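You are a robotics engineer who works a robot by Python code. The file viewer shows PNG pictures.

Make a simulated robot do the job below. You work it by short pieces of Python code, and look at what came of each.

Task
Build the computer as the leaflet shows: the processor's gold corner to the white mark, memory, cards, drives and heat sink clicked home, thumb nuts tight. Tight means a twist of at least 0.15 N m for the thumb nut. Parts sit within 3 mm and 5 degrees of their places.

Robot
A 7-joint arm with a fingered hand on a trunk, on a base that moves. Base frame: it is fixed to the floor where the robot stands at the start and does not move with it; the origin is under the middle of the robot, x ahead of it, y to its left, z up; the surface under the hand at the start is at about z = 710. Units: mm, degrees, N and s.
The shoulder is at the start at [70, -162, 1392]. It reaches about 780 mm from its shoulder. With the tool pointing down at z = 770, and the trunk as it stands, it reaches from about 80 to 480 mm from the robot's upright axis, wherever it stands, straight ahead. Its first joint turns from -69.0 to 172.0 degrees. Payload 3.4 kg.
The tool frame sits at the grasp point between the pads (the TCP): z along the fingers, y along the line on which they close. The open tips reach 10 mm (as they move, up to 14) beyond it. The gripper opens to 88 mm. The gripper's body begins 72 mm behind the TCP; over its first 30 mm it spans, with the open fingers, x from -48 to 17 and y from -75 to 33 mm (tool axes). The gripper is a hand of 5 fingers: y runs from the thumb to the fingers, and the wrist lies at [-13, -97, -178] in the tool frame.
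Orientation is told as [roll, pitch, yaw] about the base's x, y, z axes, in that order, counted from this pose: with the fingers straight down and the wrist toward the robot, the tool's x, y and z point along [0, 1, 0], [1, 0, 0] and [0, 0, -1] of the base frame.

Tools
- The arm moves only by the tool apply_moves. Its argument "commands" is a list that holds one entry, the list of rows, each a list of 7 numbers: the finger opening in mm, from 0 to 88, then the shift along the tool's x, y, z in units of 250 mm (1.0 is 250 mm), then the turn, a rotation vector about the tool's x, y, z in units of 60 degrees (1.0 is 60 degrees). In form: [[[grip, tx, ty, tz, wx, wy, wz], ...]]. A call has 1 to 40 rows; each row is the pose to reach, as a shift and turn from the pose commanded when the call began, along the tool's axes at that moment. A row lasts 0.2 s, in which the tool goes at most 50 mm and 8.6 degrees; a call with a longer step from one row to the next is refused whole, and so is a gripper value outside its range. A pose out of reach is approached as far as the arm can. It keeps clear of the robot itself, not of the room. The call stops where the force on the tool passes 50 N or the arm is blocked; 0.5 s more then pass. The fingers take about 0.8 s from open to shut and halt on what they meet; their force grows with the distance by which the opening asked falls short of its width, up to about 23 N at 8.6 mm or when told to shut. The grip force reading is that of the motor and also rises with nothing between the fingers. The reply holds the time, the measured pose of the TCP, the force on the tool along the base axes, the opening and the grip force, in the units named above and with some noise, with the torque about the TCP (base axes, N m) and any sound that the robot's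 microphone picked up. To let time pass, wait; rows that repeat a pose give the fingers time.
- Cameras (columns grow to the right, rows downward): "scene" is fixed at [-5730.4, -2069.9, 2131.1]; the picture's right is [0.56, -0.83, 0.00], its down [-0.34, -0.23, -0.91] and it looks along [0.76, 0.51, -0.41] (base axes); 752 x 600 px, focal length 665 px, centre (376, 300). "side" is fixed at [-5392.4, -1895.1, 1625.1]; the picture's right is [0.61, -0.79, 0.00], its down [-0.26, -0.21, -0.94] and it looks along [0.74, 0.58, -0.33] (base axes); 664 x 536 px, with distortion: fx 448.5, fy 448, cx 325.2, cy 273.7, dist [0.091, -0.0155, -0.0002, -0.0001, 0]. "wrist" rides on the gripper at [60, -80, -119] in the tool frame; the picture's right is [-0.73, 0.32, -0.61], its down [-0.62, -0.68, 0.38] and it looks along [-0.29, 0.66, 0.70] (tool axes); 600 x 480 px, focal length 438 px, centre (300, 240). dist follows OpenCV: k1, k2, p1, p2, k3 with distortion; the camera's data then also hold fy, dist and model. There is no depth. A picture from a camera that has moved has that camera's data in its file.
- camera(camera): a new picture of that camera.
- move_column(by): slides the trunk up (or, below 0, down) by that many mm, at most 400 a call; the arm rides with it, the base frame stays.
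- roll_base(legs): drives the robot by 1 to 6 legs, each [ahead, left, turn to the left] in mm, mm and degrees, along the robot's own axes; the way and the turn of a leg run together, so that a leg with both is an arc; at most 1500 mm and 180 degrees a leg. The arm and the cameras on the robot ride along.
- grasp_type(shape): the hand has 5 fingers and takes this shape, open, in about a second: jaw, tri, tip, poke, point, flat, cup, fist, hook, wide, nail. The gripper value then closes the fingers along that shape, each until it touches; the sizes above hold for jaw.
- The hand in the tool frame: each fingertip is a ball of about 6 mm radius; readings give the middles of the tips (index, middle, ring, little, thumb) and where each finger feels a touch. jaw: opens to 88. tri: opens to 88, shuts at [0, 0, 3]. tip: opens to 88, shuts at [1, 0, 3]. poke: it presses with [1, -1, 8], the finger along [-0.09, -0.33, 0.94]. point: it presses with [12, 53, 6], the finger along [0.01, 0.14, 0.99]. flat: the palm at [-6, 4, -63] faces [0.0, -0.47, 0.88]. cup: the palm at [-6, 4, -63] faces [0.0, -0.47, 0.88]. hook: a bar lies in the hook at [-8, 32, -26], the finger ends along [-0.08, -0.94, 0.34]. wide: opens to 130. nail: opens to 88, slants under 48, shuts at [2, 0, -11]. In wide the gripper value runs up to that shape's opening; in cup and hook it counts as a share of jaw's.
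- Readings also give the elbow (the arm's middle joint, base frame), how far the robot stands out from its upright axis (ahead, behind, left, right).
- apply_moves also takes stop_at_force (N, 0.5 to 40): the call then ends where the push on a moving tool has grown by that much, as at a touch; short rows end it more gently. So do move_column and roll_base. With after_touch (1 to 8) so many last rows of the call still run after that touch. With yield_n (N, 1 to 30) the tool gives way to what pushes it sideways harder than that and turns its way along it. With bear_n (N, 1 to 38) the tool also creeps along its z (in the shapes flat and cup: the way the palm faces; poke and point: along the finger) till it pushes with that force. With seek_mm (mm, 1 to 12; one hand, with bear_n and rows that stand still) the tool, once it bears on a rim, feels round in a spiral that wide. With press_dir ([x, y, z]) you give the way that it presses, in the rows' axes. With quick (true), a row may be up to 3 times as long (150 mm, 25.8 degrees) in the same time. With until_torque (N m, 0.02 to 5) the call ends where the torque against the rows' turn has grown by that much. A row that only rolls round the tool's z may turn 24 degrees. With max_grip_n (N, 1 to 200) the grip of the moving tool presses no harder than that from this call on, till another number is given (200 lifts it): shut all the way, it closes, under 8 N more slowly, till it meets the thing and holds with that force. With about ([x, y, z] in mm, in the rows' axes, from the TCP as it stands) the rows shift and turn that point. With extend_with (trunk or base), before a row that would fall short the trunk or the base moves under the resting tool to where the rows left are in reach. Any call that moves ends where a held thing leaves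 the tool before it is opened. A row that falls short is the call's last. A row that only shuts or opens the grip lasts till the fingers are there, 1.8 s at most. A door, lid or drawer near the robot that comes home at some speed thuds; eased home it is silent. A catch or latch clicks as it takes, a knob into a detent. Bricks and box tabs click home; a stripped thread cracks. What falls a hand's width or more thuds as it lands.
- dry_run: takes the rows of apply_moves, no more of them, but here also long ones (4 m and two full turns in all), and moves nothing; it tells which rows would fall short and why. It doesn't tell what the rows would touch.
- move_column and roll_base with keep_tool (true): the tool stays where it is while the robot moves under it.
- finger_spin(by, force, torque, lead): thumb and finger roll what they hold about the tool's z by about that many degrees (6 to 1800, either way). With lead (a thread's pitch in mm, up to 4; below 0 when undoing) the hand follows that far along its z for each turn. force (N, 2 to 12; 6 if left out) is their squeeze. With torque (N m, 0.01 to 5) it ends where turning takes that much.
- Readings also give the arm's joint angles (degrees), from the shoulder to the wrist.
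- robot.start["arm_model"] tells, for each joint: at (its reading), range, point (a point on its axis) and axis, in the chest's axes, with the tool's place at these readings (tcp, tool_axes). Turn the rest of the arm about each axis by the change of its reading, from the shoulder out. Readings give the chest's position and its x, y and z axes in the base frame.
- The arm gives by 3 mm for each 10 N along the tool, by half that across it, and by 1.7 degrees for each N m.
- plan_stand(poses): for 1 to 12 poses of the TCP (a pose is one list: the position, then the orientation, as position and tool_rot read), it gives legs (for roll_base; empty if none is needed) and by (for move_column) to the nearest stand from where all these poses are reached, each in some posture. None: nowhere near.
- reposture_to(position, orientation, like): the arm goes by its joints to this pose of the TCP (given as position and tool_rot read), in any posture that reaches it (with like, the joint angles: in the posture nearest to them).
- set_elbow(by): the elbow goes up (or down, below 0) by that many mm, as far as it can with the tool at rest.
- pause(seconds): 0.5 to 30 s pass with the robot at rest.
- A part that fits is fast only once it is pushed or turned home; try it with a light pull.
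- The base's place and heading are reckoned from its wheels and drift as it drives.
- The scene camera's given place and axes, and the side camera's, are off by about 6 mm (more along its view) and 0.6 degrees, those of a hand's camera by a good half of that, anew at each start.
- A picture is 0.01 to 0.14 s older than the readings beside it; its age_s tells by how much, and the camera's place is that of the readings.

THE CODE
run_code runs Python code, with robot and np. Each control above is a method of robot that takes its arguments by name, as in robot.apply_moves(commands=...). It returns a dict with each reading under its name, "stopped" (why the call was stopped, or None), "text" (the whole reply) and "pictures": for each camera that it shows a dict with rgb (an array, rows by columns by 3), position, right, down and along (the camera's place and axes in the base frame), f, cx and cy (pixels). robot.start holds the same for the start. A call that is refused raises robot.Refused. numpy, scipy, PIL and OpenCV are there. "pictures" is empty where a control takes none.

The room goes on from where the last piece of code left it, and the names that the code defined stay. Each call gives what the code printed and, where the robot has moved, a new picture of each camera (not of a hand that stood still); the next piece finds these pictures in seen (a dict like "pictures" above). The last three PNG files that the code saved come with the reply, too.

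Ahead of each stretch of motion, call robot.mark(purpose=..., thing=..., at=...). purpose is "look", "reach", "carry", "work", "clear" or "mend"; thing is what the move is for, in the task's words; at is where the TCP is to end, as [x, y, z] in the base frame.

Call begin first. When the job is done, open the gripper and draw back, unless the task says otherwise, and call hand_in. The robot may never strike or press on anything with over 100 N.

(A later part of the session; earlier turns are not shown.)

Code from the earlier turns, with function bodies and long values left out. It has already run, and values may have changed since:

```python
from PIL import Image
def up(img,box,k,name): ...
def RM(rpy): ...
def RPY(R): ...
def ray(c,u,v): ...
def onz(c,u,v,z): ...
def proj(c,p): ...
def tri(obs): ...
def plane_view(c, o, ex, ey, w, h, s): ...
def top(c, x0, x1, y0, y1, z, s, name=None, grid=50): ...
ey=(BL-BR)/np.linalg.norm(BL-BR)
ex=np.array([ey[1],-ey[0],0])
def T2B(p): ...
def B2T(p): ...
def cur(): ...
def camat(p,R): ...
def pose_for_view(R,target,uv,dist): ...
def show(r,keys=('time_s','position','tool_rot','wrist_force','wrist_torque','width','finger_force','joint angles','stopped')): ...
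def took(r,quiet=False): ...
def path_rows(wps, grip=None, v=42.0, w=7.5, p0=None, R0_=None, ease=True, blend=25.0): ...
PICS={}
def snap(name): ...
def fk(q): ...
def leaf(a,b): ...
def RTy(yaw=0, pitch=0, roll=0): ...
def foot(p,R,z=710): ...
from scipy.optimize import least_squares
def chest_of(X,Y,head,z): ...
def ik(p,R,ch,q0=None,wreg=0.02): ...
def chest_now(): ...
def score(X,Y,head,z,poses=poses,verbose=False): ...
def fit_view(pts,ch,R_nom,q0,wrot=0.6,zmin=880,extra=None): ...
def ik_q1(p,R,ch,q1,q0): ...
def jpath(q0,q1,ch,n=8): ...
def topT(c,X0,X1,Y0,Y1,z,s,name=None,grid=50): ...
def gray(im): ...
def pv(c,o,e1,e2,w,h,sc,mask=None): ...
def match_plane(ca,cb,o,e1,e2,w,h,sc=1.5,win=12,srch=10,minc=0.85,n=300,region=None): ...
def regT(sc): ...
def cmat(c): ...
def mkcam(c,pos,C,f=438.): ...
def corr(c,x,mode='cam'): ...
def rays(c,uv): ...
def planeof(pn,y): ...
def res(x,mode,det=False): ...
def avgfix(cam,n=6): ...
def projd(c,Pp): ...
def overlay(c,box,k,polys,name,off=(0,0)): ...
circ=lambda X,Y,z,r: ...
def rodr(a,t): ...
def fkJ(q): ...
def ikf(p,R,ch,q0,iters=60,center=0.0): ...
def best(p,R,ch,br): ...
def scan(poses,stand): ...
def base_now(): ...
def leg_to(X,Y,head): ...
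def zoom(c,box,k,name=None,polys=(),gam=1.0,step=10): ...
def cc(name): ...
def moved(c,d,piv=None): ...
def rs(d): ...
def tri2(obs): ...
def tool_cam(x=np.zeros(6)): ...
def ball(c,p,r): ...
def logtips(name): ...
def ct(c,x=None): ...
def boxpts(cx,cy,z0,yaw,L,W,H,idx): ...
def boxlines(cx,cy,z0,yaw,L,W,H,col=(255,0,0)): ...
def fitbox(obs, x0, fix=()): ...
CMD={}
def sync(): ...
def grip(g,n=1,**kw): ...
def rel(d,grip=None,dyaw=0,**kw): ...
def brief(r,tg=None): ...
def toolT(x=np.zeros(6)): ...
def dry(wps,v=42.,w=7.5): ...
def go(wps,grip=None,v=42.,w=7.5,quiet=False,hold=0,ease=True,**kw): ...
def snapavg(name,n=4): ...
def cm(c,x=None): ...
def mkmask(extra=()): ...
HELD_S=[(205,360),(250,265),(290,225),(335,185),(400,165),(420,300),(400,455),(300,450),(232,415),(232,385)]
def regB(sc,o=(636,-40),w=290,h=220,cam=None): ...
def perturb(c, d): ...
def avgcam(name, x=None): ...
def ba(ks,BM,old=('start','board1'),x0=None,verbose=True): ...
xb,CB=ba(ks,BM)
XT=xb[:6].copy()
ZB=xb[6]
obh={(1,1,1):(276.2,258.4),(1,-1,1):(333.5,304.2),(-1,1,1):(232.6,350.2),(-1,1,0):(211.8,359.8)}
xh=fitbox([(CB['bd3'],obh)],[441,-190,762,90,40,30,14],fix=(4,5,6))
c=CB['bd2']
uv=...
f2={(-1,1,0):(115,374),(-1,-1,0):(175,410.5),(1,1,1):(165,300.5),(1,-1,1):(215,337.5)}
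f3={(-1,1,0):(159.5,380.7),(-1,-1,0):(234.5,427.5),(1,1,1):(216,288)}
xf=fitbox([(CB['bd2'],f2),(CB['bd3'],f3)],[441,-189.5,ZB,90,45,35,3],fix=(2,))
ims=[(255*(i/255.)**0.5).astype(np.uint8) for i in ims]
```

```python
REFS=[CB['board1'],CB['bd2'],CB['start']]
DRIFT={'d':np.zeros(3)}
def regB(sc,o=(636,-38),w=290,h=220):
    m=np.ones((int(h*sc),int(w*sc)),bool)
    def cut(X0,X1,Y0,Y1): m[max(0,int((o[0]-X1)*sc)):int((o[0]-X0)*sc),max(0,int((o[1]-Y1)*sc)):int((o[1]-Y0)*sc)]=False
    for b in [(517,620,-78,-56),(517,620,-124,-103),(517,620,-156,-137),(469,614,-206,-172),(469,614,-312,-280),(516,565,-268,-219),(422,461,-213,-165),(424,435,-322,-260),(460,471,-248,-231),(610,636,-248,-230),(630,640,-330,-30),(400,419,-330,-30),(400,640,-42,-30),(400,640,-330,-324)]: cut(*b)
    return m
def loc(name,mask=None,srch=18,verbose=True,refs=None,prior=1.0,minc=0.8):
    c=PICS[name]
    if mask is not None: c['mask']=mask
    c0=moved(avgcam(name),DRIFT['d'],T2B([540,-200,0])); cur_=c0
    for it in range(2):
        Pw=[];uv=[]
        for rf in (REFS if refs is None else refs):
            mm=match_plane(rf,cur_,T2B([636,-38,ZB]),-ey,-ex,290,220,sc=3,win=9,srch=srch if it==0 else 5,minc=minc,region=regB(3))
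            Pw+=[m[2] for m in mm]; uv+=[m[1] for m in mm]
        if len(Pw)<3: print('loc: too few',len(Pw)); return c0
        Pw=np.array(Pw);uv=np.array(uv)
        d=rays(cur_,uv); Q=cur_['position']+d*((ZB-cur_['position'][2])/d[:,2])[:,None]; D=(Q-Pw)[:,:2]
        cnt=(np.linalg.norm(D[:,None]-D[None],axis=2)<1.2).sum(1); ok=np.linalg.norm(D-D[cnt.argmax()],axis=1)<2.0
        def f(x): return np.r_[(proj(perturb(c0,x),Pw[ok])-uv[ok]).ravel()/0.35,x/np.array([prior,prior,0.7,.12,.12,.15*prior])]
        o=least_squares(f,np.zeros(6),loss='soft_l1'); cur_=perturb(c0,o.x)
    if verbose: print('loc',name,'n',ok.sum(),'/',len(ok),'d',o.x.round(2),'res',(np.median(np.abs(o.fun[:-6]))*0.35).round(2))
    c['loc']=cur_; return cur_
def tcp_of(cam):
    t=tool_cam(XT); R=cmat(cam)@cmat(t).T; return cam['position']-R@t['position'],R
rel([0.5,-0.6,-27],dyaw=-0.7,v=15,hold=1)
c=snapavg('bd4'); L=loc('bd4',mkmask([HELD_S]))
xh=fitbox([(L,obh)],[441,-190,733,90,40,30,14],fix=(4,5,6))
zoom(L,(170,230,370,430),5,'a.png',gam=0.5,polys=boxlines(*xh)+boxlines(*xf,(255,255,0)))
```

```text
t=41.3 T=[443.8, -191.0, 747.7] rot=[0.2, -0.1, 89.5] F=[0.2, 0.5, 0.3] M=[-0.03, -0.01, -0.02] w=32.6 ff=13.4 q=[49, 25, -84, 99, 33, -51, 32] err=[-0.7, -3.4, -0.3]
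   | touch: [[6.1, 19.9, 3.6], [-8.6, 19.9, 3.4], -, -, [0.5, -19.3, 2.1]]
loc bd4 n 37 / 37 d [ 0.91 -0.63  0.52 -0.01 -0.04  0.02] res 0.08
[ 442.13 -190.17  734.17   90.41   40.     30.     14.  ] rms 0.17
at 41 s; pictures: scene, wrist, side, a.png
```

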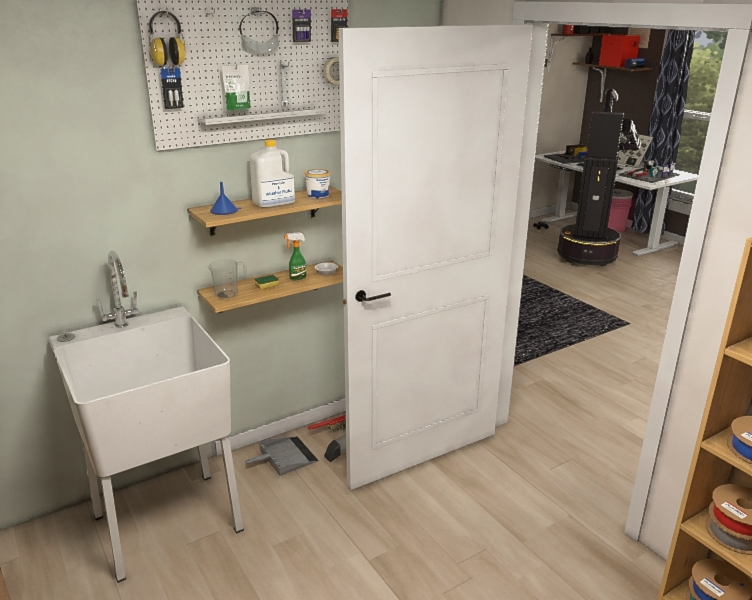

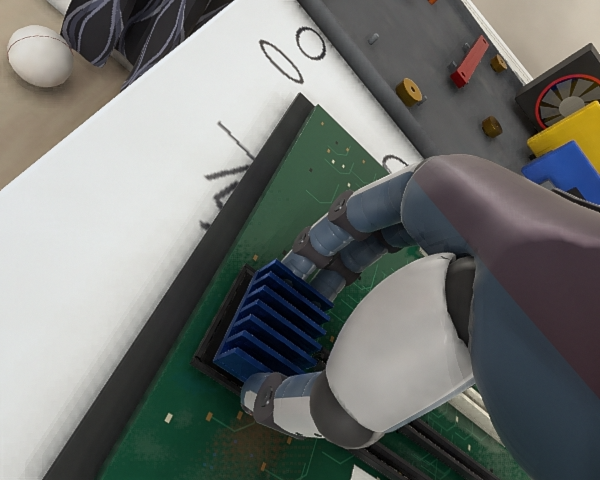

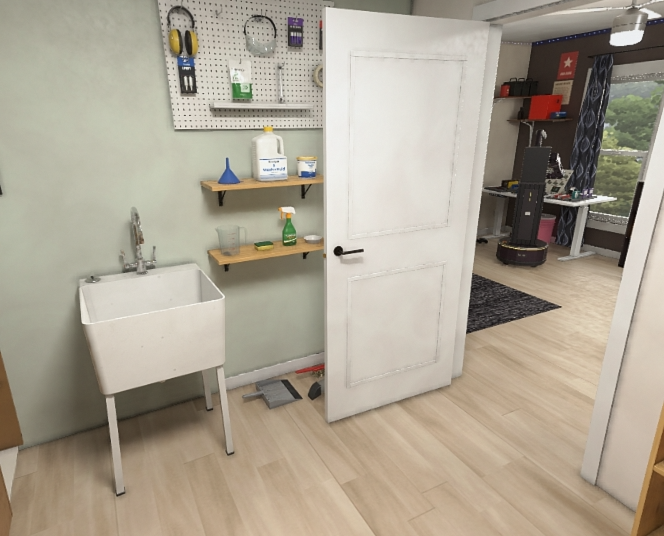

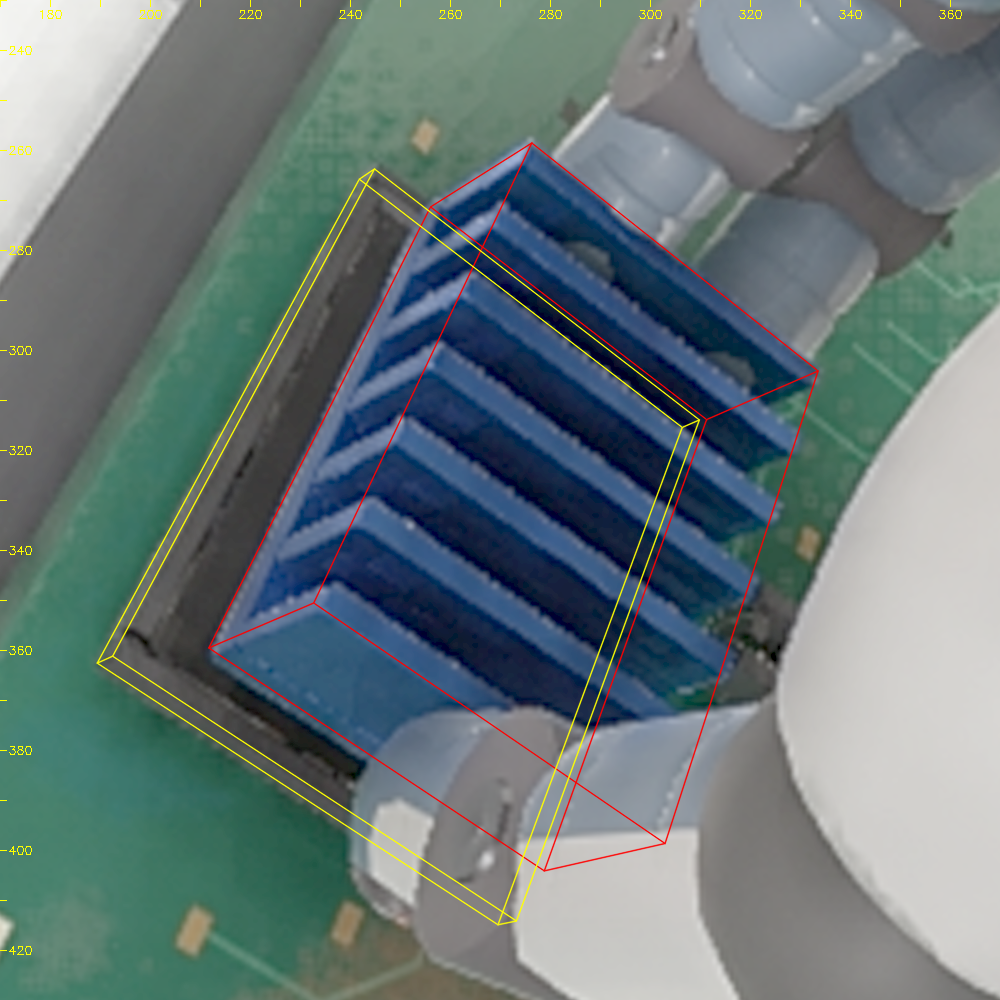

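```python
rel([-0.4,1.1,-3],v=10,quiet=True)
r=rel([0,0,-9],v=3,stop_at_force=7)
c=snapavg('bd5'); L=loc('bd5',mkmask([HELD_S]))
xh=fitbox([(L,obh)],[441,-190,733,90,40,30,14],fix=(4,5,6))
zoom(L,(170,230,370,430),5,'a.png',gam=0.5,polys=boxlines(*xh)+boxlines(*xf,(255,255,0)))
```

```text
t=43.8 T=[444.1, -189.3, 741.3] rot=[0.2, -0.3, 89.6] F=[-3.3, 0.3, 2.0] M=[0.05, 0.02, -0.02] w=32.2 ff=14.3 q=[48, 25, -84, 97, 33, -49, 32] err=[0.0, -2.8, 0.0]
   | touch: [[7.1, 18.6, 4.3], [-7.1, 18.9, 4.5], -, -, [1.5, -21.0, 1.7]]
   | heard: snap
   | stopped in row 4: the force on the tool changed by as much as was asked; the commanded pose now lies on the row's line, as far along as the tool got
loc bd5 n 35 / 35 d [-0.15 -0.07 -0.19  0.01 -0.01 -0.01] res 0.06
[ 441.82 -188.38  727.06   90.43   40.     30.     14.  ] rms 0.13
at 44 s; pictures: scene, wrist, side, a.png
```

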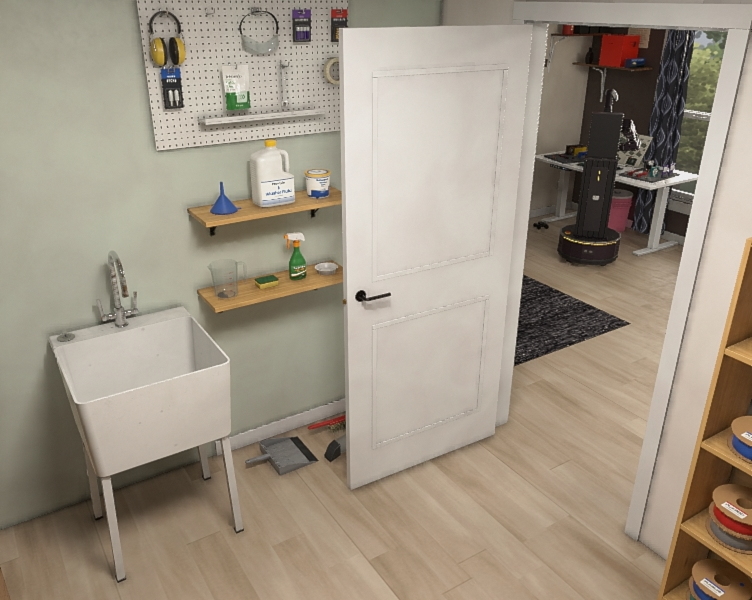

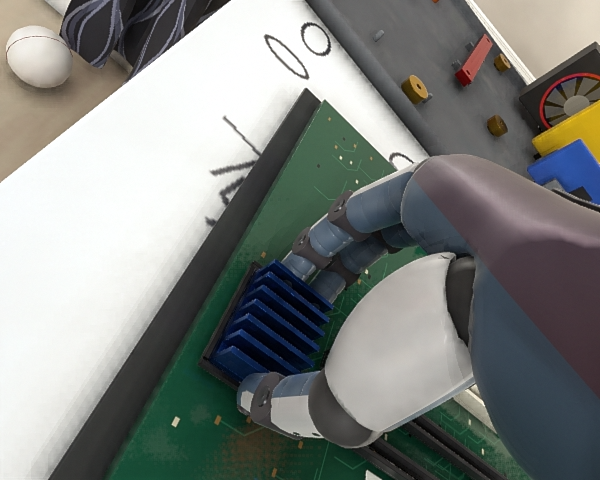

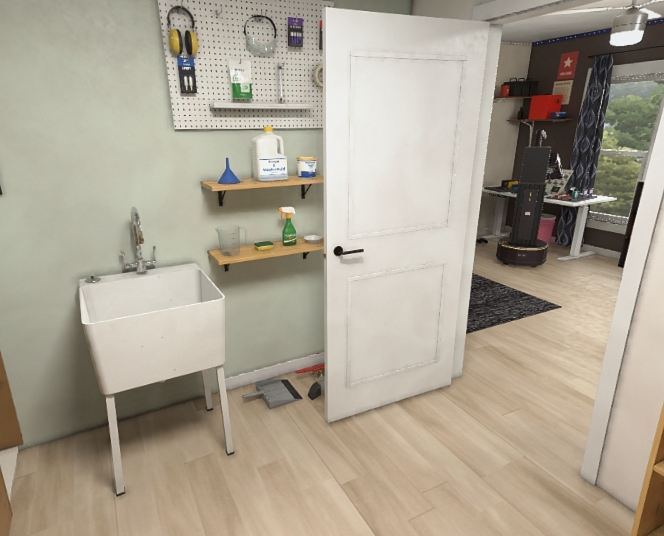

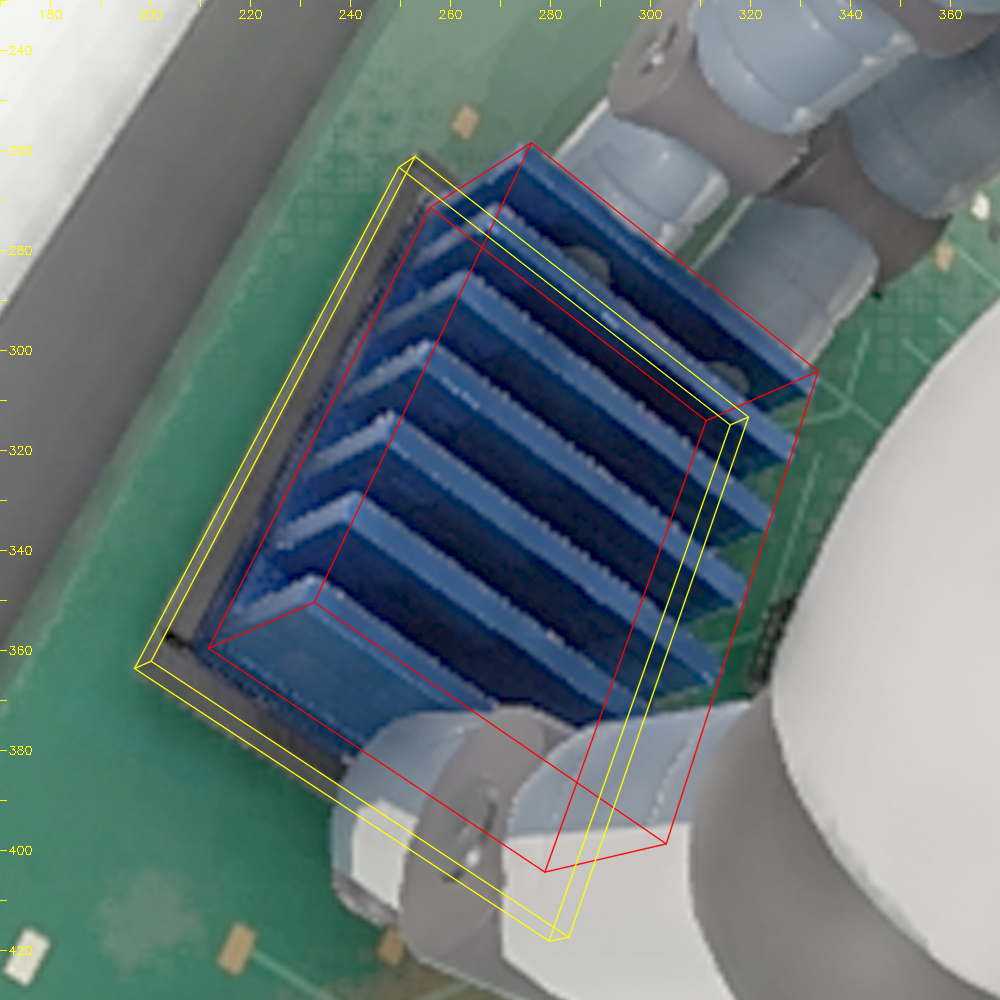

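```python
robot.mark(purpose='work',thing='chipset heat sink (blue)',at=(CMD['p']+[0,0,2]).tolist())
r=rel([0,0,2.5],v=1.5,stop_at_force=5,hold=1)
```

```text
t=44.7 T=[444.3, -189.3, 741.8] rot=[0.3, -0.2, 89.6] F=[-3.2, -0.5, -2.9] M=[0.0, 0.0, -0.02] w=32.4 ff=14.6 q=[49, 25, -84, 97, 33, -49, 32] err=[0.2, -2.8, -2.0]
   | touch: [[7.5, 18.4, 4.0], [-6.4, 19.2, 3.2], -, -, [0.8, -20.3, 2.7]]
at 45 s; pictures: scene, wrist, side
```

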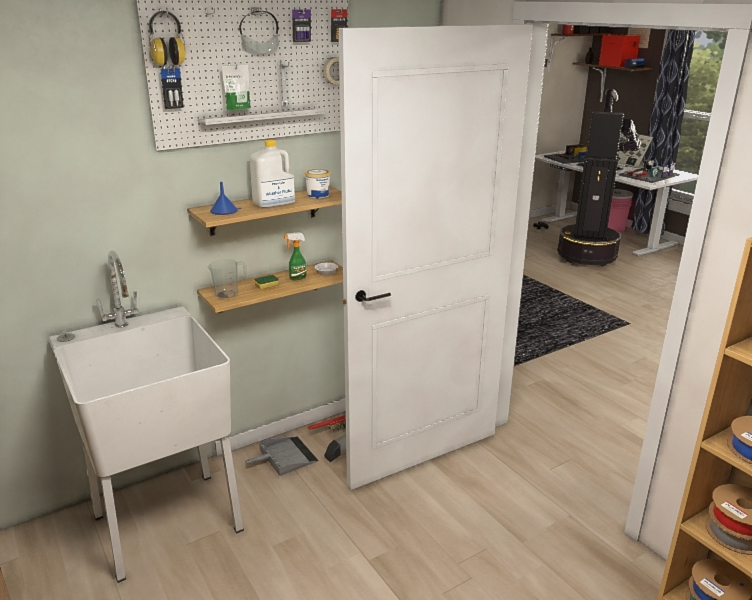

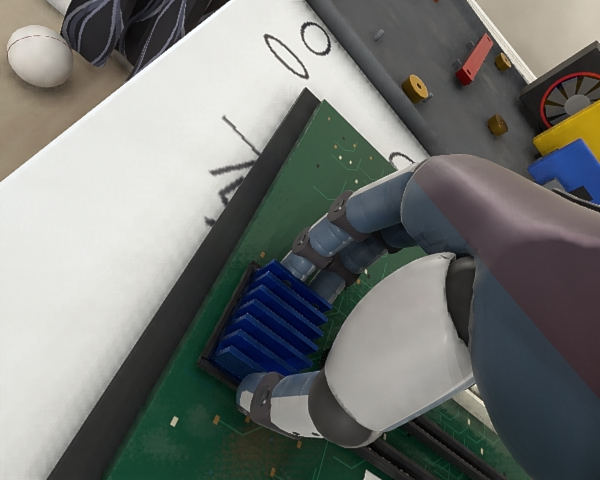

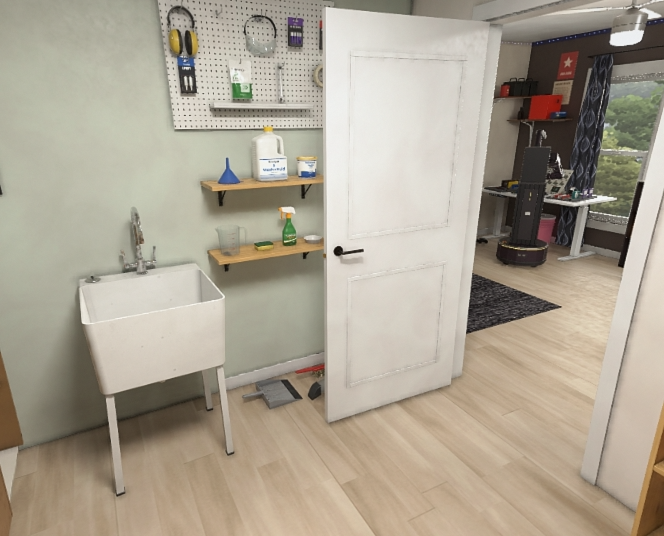

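```python
CMD['p']=CMD['p']+T2B([-0.3,-2.5,0])
robot.mark(purpose='clear',thing='chipset heat sink (blue)',at=T2B([444,-189,780]).tolist())
p=CMD['p']
grip(50)
robot.mark(purpose='reach',thing='processor',at=T2B([520,-720,725]).tolist())
go([(p+[0,0,30],None,54),(T2B([490,-230,810]),RTy(90),60),(T2B([545,-290,835]),RTy(88),60)],hold=1)
c=snapavg('bd6'); HELD_O=[(215,400),(270,380),(280,240),(335,185),(400,165),(420,300),(400,470),(290,470),(218,445)]
L=loc('bd6',mkmask([HELD_O]))
topT(L,410,650,-330,-130,ZB,4.5,'a.png')
go([(T2B([530,-600,840]),RTy(94)),(T2B([520,-720,800]),RTy(96))],hold=1)
c=snapavg('cpu1')
zoom(c,(130,280,300,450),6,'b.png',gam=0.7)
```

```text
t=46.9 T=[444.2, -189.2, 741.2] rot=[0.2, -0.3, 89.6] F=[-0.5, -0.3, -1.0] M=[-0.03, 0.01, -0.02] w=50.0 ff=0.0 q=[48, 25, -84, 97, 33, -49, 32]
   | mean force: [-0.51, -0.15, 0.1]
t=48.5 T=[545.9, -288.4, 833.3] rot=[0.2, -0.5, 88.4] F=[-0.0, 0.3, -0.3] M=[-0.02, 0.04, -0.02] w=59.1 ff=0.1 q=[58, 51, -81, 114, 54, -48, 19] err=[0.9, 1.6, -1.7]
loc bd6 n 232 / 232 d [-0.27  0.51  0.44 -0.05  0.01 -0.02] res 0.09
t=51.9 T=[519.3, -719.5, 797.0] rot=[0.2, -0.3, 95.9] F=[-0.7, -1.3, 0.0] M=[-0.01, 0.01, -0.04] w=58.9 ff=0.0 q=[72, 117, -125, 110, 140, -35, -110] err=[-0.7, 0.5, -3.0]
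at 52 s; pictures: scene, wrist, side, a.png, b.png
```

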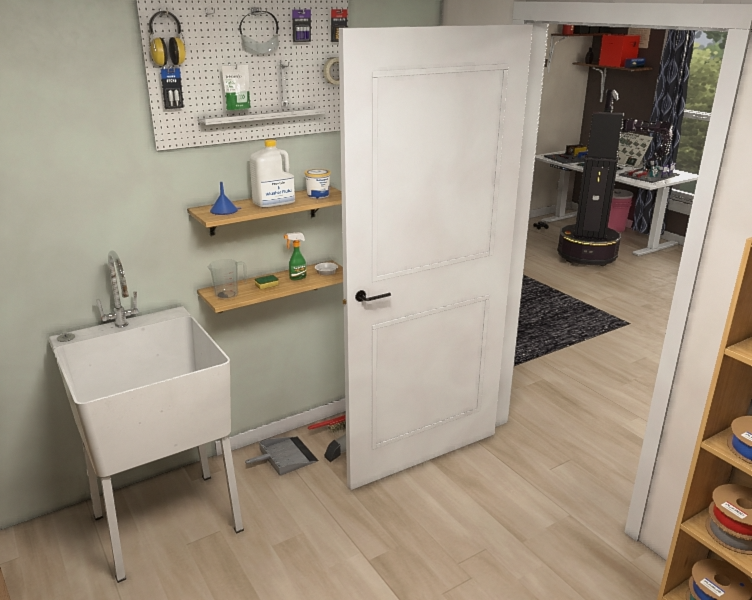

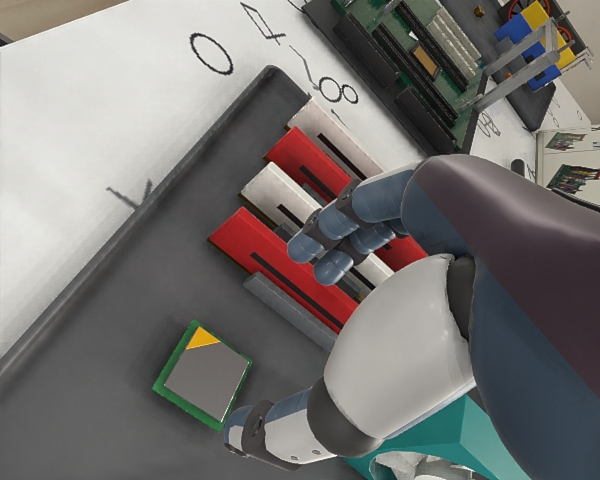

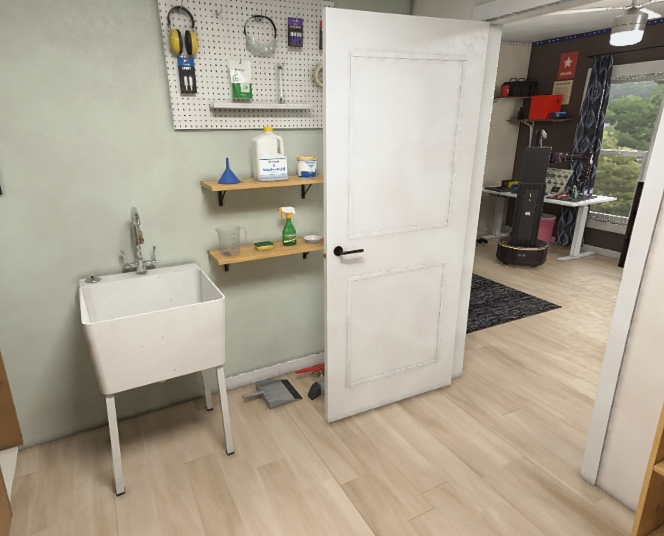

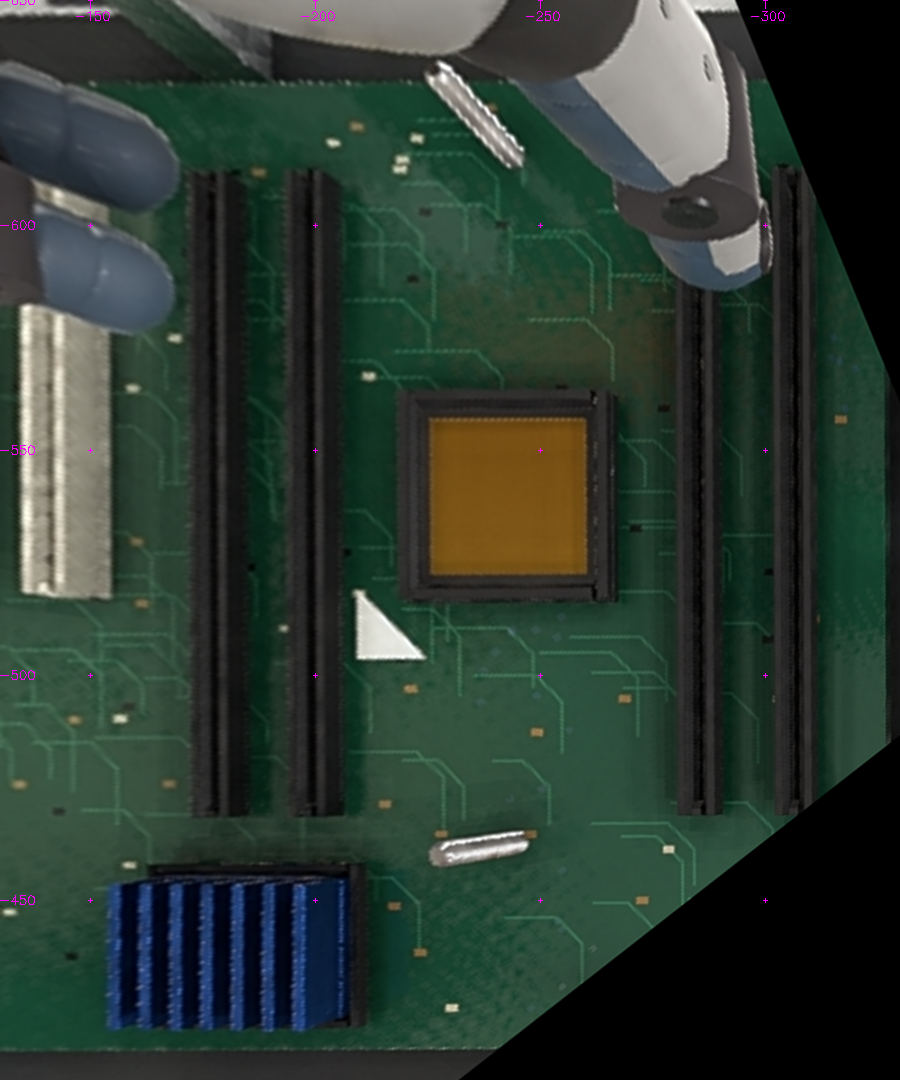

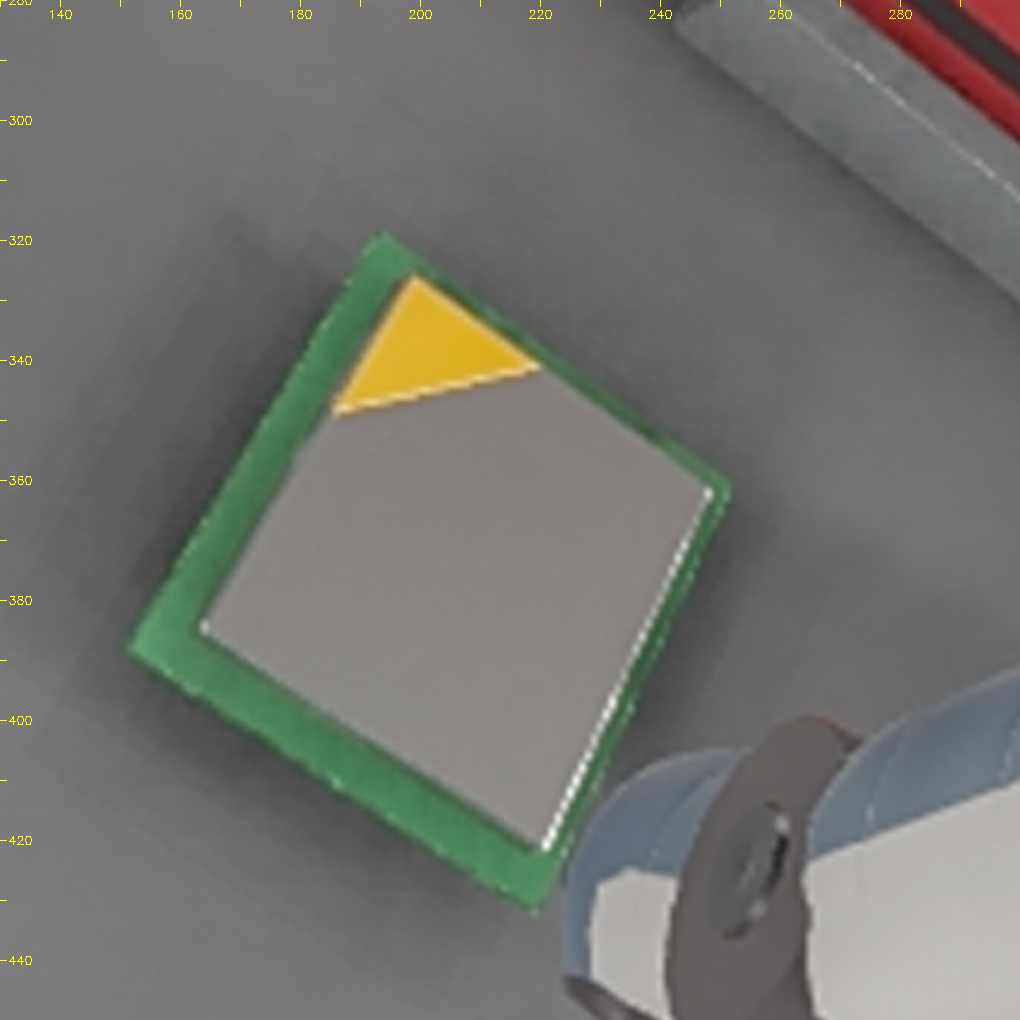

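```python
A1=moved(avgcam('matR1'),xb[8:11],T2B([540,-200,0])); C1=avgcam('cpu1'); C1['mask']=mkmask([HELD_O])
mm=match_plane(A1,C1,T2B([470,-420,710.5]),-ey,-ex,400,140,sc=2,win=16,srch=14,minc=0.7)
for m in mm: print(B2T(m[2]).round(),B2T(m[3]-m[2]).round(1))
zoom(A1,(240,240,295,295),14,'a.png',gam=0.7,step=5)
zoom(C1,(190,80,430,360),4,'b.png',gam=0.7)
```

```text
[ 429. -670.  710.] [-0.9 -0.5  0. ]
[ 445. -670.  710.] [-1.5 -0.6  0. ]
[ 380. -522.  710.] [-0.6 -1.1  0. ]
[ 405. -512.  710.] [-0.7 -1.2  0. ]
[ 390. -512.  710.] [-0.6 -1.2  0. ]
[ 415. -530.  710.] [-0.7 -1.1  0. ]
[ 412. -515.  710.] [-0.7 -1.2  0. ]
[ 384. -515.  710.] [-0.6 -1.2  0. ]
[ 381. -530.  710.] [-0.6 -1.1  0. ]
[ 415. -522.  710.] [-0.8 -1.1  0. ]
[ 388. -536.  710.] [-0.6 -1.1  0. ]
[ 437. -667.  710.] [-1.2 -0.5  0. ]
[ 446. -677.  710.] [-1.5 -0.7  0. ]
[ 450. -664.  710.] [-1.1 -0.5  0. ]
[ 429. -658.  710.] [-4.   2.7  0. ]
[ 446. -512.  710.] [ 0.4 -5.6  0. ]
at 52 s; pictures: a.png, b.png
```

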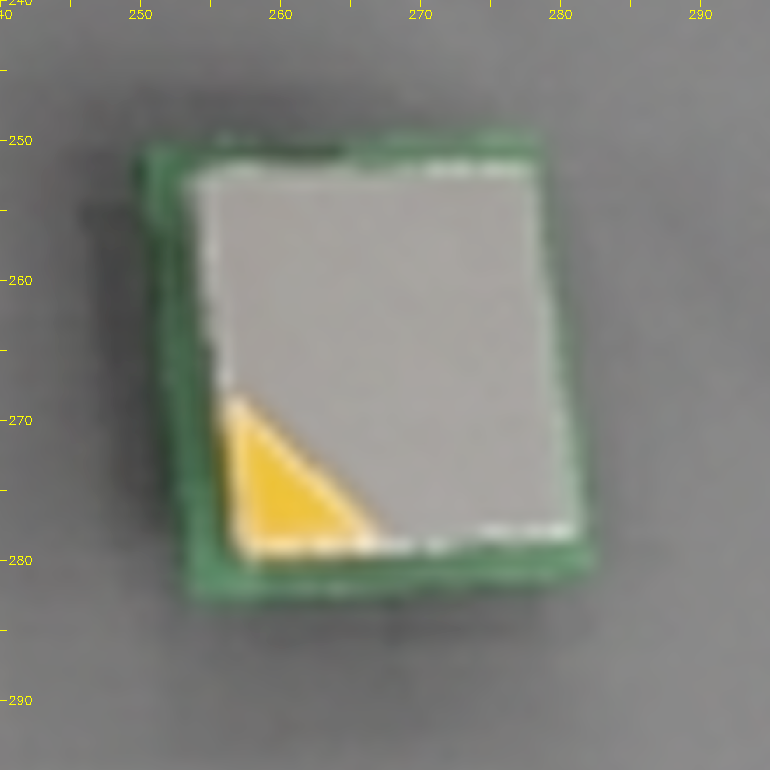

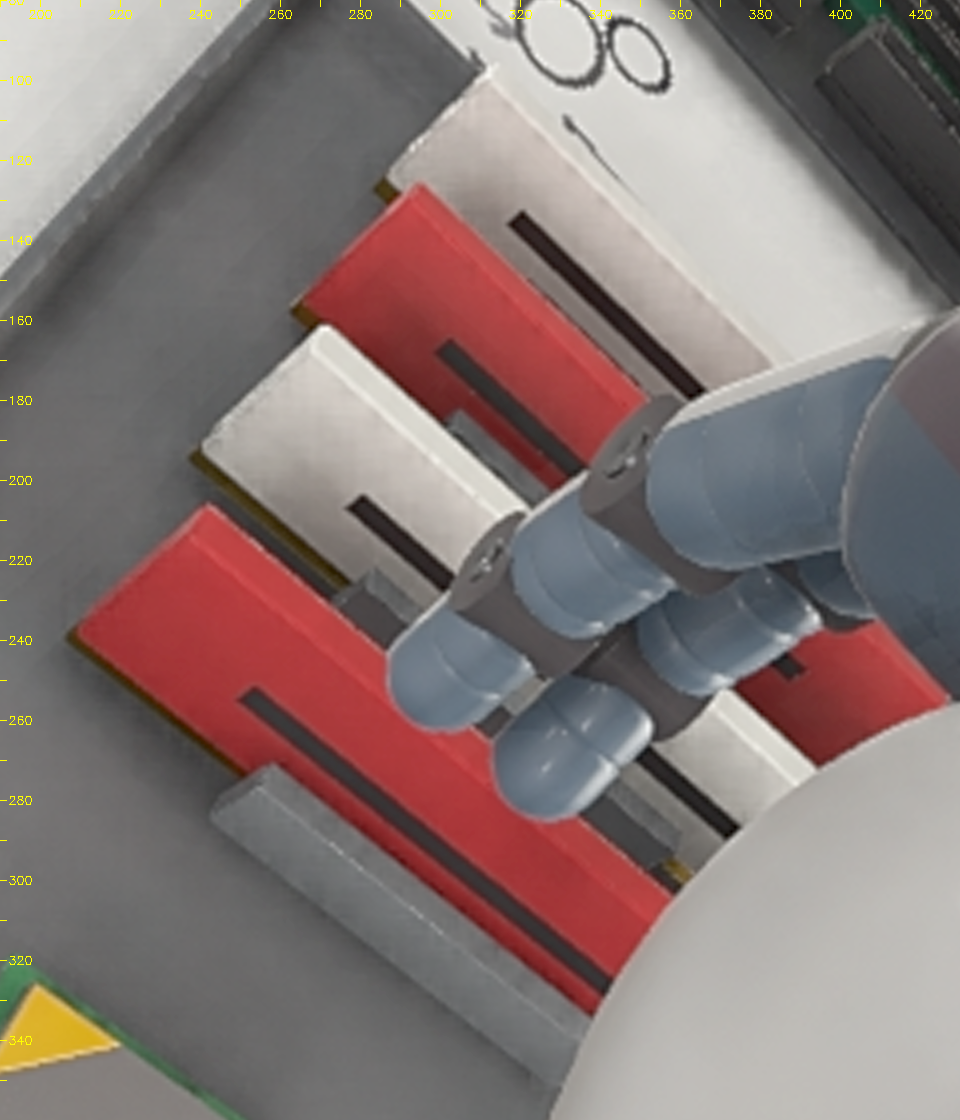

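```python
A1=moved(A1,[-1.0,-0.7,0])
top1={(1,1,1):(199,325.5),(1,-1,1):(249,362),(-1,-1,1):(221,422),(-1,1,1):(163,384.5)}
topA={(1,1,1):(257.2,279.8),(1,-1,1):(253.6,252),(-1,-1,1):(278,251.3),(-1,1,1):(281.6,278.5)}
xt=fitbox([(C1,top1),(A1,topA)],[520,-720,720,96,32,32,0],fix=(6,))
g1={(1,1,1):(194,318.3),(1,-1,1):(252.3,360.8),(-1,-1,0):(219.3,432),(-1,1,0):(151,388)}
gA={(1,1,0):(253.4,283.3),(1,-1,0):(249.7,250.6),(-1,-1,1):(278.8,249.2),(-1,1,1):(282.8,280.7)}
xg=fitbox([(C1,g1),(A1,gA)],[520,-720,716,96,37,37,3])
zoom(C1,(130,280,300,450),6,'b.png',gam=0.7,polys=boxlines(*xg)+boxlines(*xt,(0,0,255)))
zoom(A1,(60,150,240,320),6,'a.png',gam=0.7)
```

```text
[ 522.3  -718.91  729.01   95.27   31.47   31.65    0.  ] rms 0.33
[ 522.2  -718.8   725.09   95.64   37.02   37.38    1.36] rms 0.34
at 52 s; pictures: b.png, a.png
```

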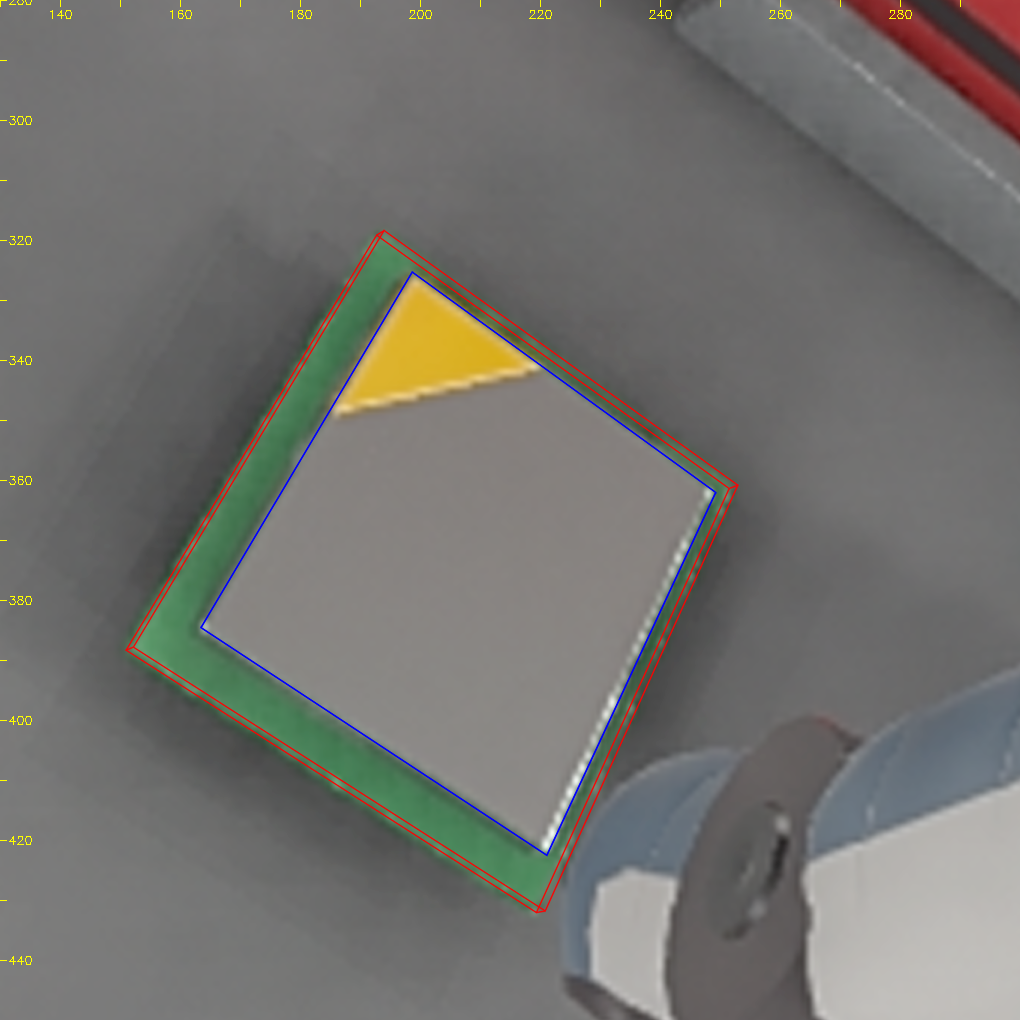

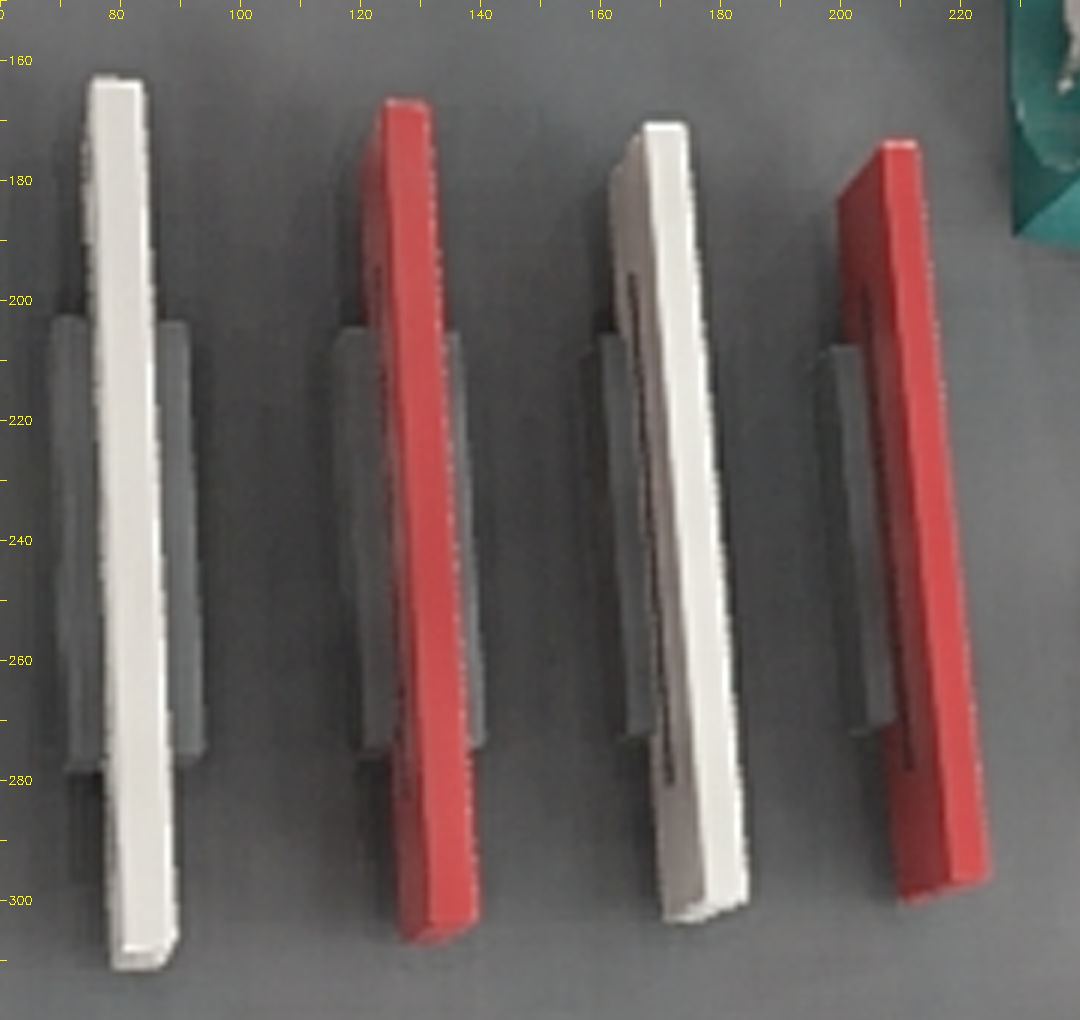

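```python
L6=PICS['bd6']['loc']; REFS.append(L6)
ims=[]
for c in(L6,CB['board1'],CB['start']):
    uv=proj(c,T2B([540,-243,728])); r_=int(np.linalg.norm(proj(c,T2B([565,-268,728]))-uv)*1.15)
    box=(int(uv[0])-r_,int(uv[1])-r_,int(uv[0])+r_,int(uv[1])+r_); print(box)
    ims.append(zoom(c,box,int(1000/(2*r_)),None,gam=0.45))
for i,n in zip(ims,'abc'): Image.fromarray(i).save(n+'.png')
```

```text
(127, 235, 269, 377)
(136, 212, 226, 302)
(4, 231, 106, 333)
at 52 s; pictures: a.png, b.png, c.png
```

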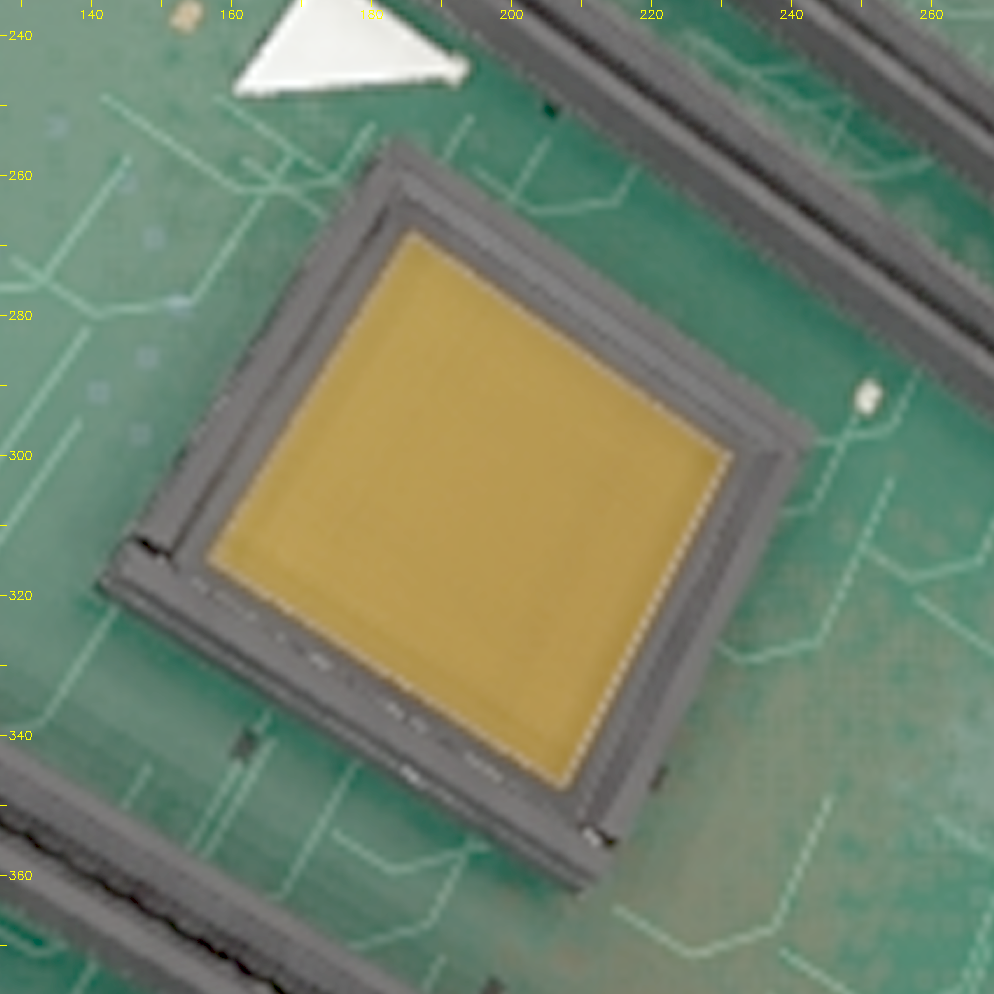

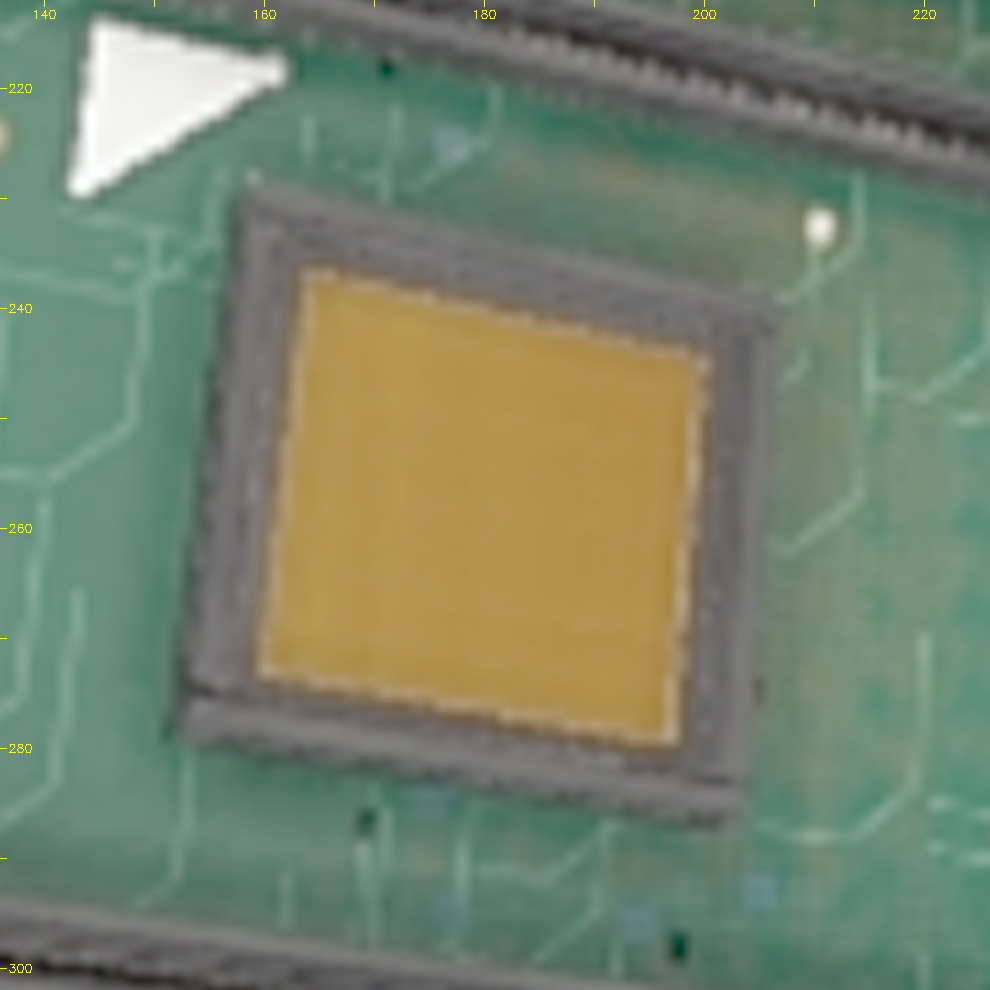

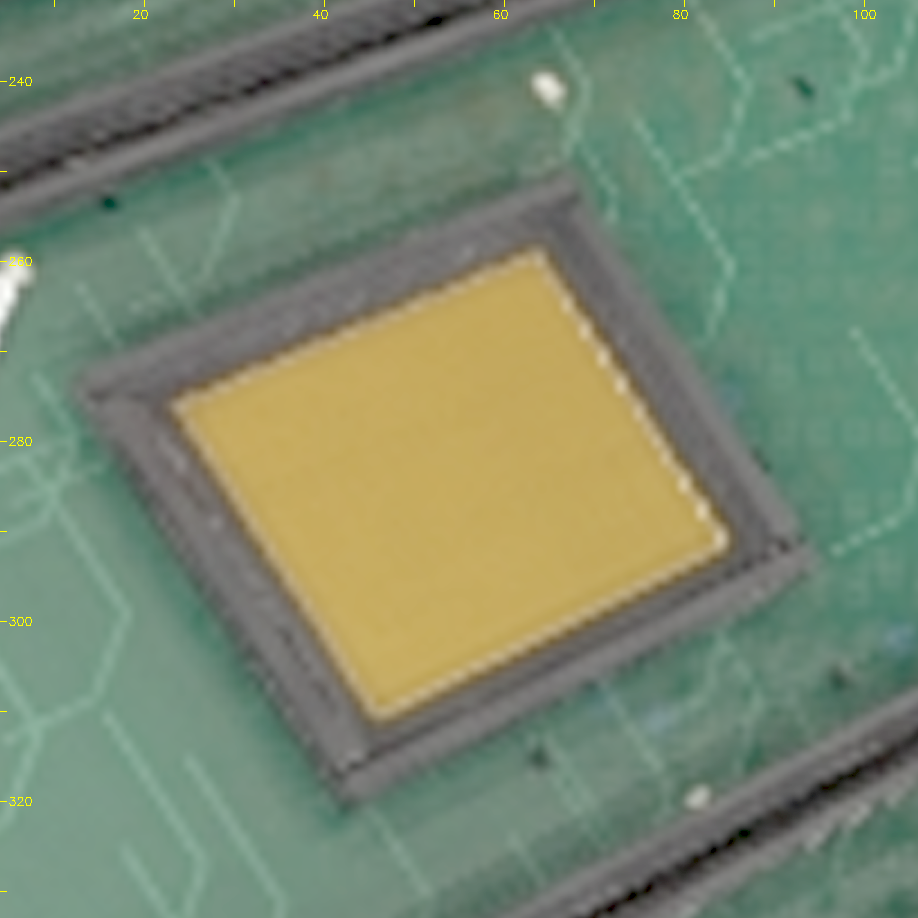

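```python
p6={(1,1,0):(185.8,267.6),(1,-1,0):(232,299.6),(-1,-1,0):(207.6,348.2),(-1,1,0):(156,315.3)}
pb={(1,1,0):(163.4,236.2),(1,-1,0):(200.8,244.2),(-1,-1,0):(197.6,280),(-1,1,0):(159.2,273.6)}
ps_={(1,1,0):(22.6,275.8),(1,-1,0):(64.3,258.2),(-1,-1,0):(85.4,291.5),(-1,1,0):(46,311.5)}
xs=fitbox([(L6,p6),(CB['board1'],pb),(CB['start'],ps_)],[540,-243,728,90,35,35,0],fix=(6,))
r6={(1,1,1):(183.3,254),(1,-1,1):(244,296.6),(-1,-1,0):(210.3,363),(-1,1,0):(139.8,319)}
rb={(1,1,1):(157.8,228),(1,-1,1):(207.3,239.5),(-1,-1,0):(202.3,287.6),(-1,1,0):(151,279.4)}
rs_={(1,1,0):(12,274.5),(1,-1,1):(67,249.6),(-1,-1,1):(95.3,294.5),(-1,1,0):(42.3,321.5)}
xr=fitbox([(L6,r6),(CB['board1'],rb),(CB['start'],rs_)],[540,-243,ZB,90,46,46,4],fix=(2,))
print(ZB)
```

```text
[ 539.13 -244.44  728.56   90.36   34.67   34.64    0.  ] rms 0.2
[ 539.25 -244.28  725.59   90.48   45.8    46.04    4.21] rms 0.43
725.5850183771604
at 52 s; pictures: none, as the robot has not moved
```

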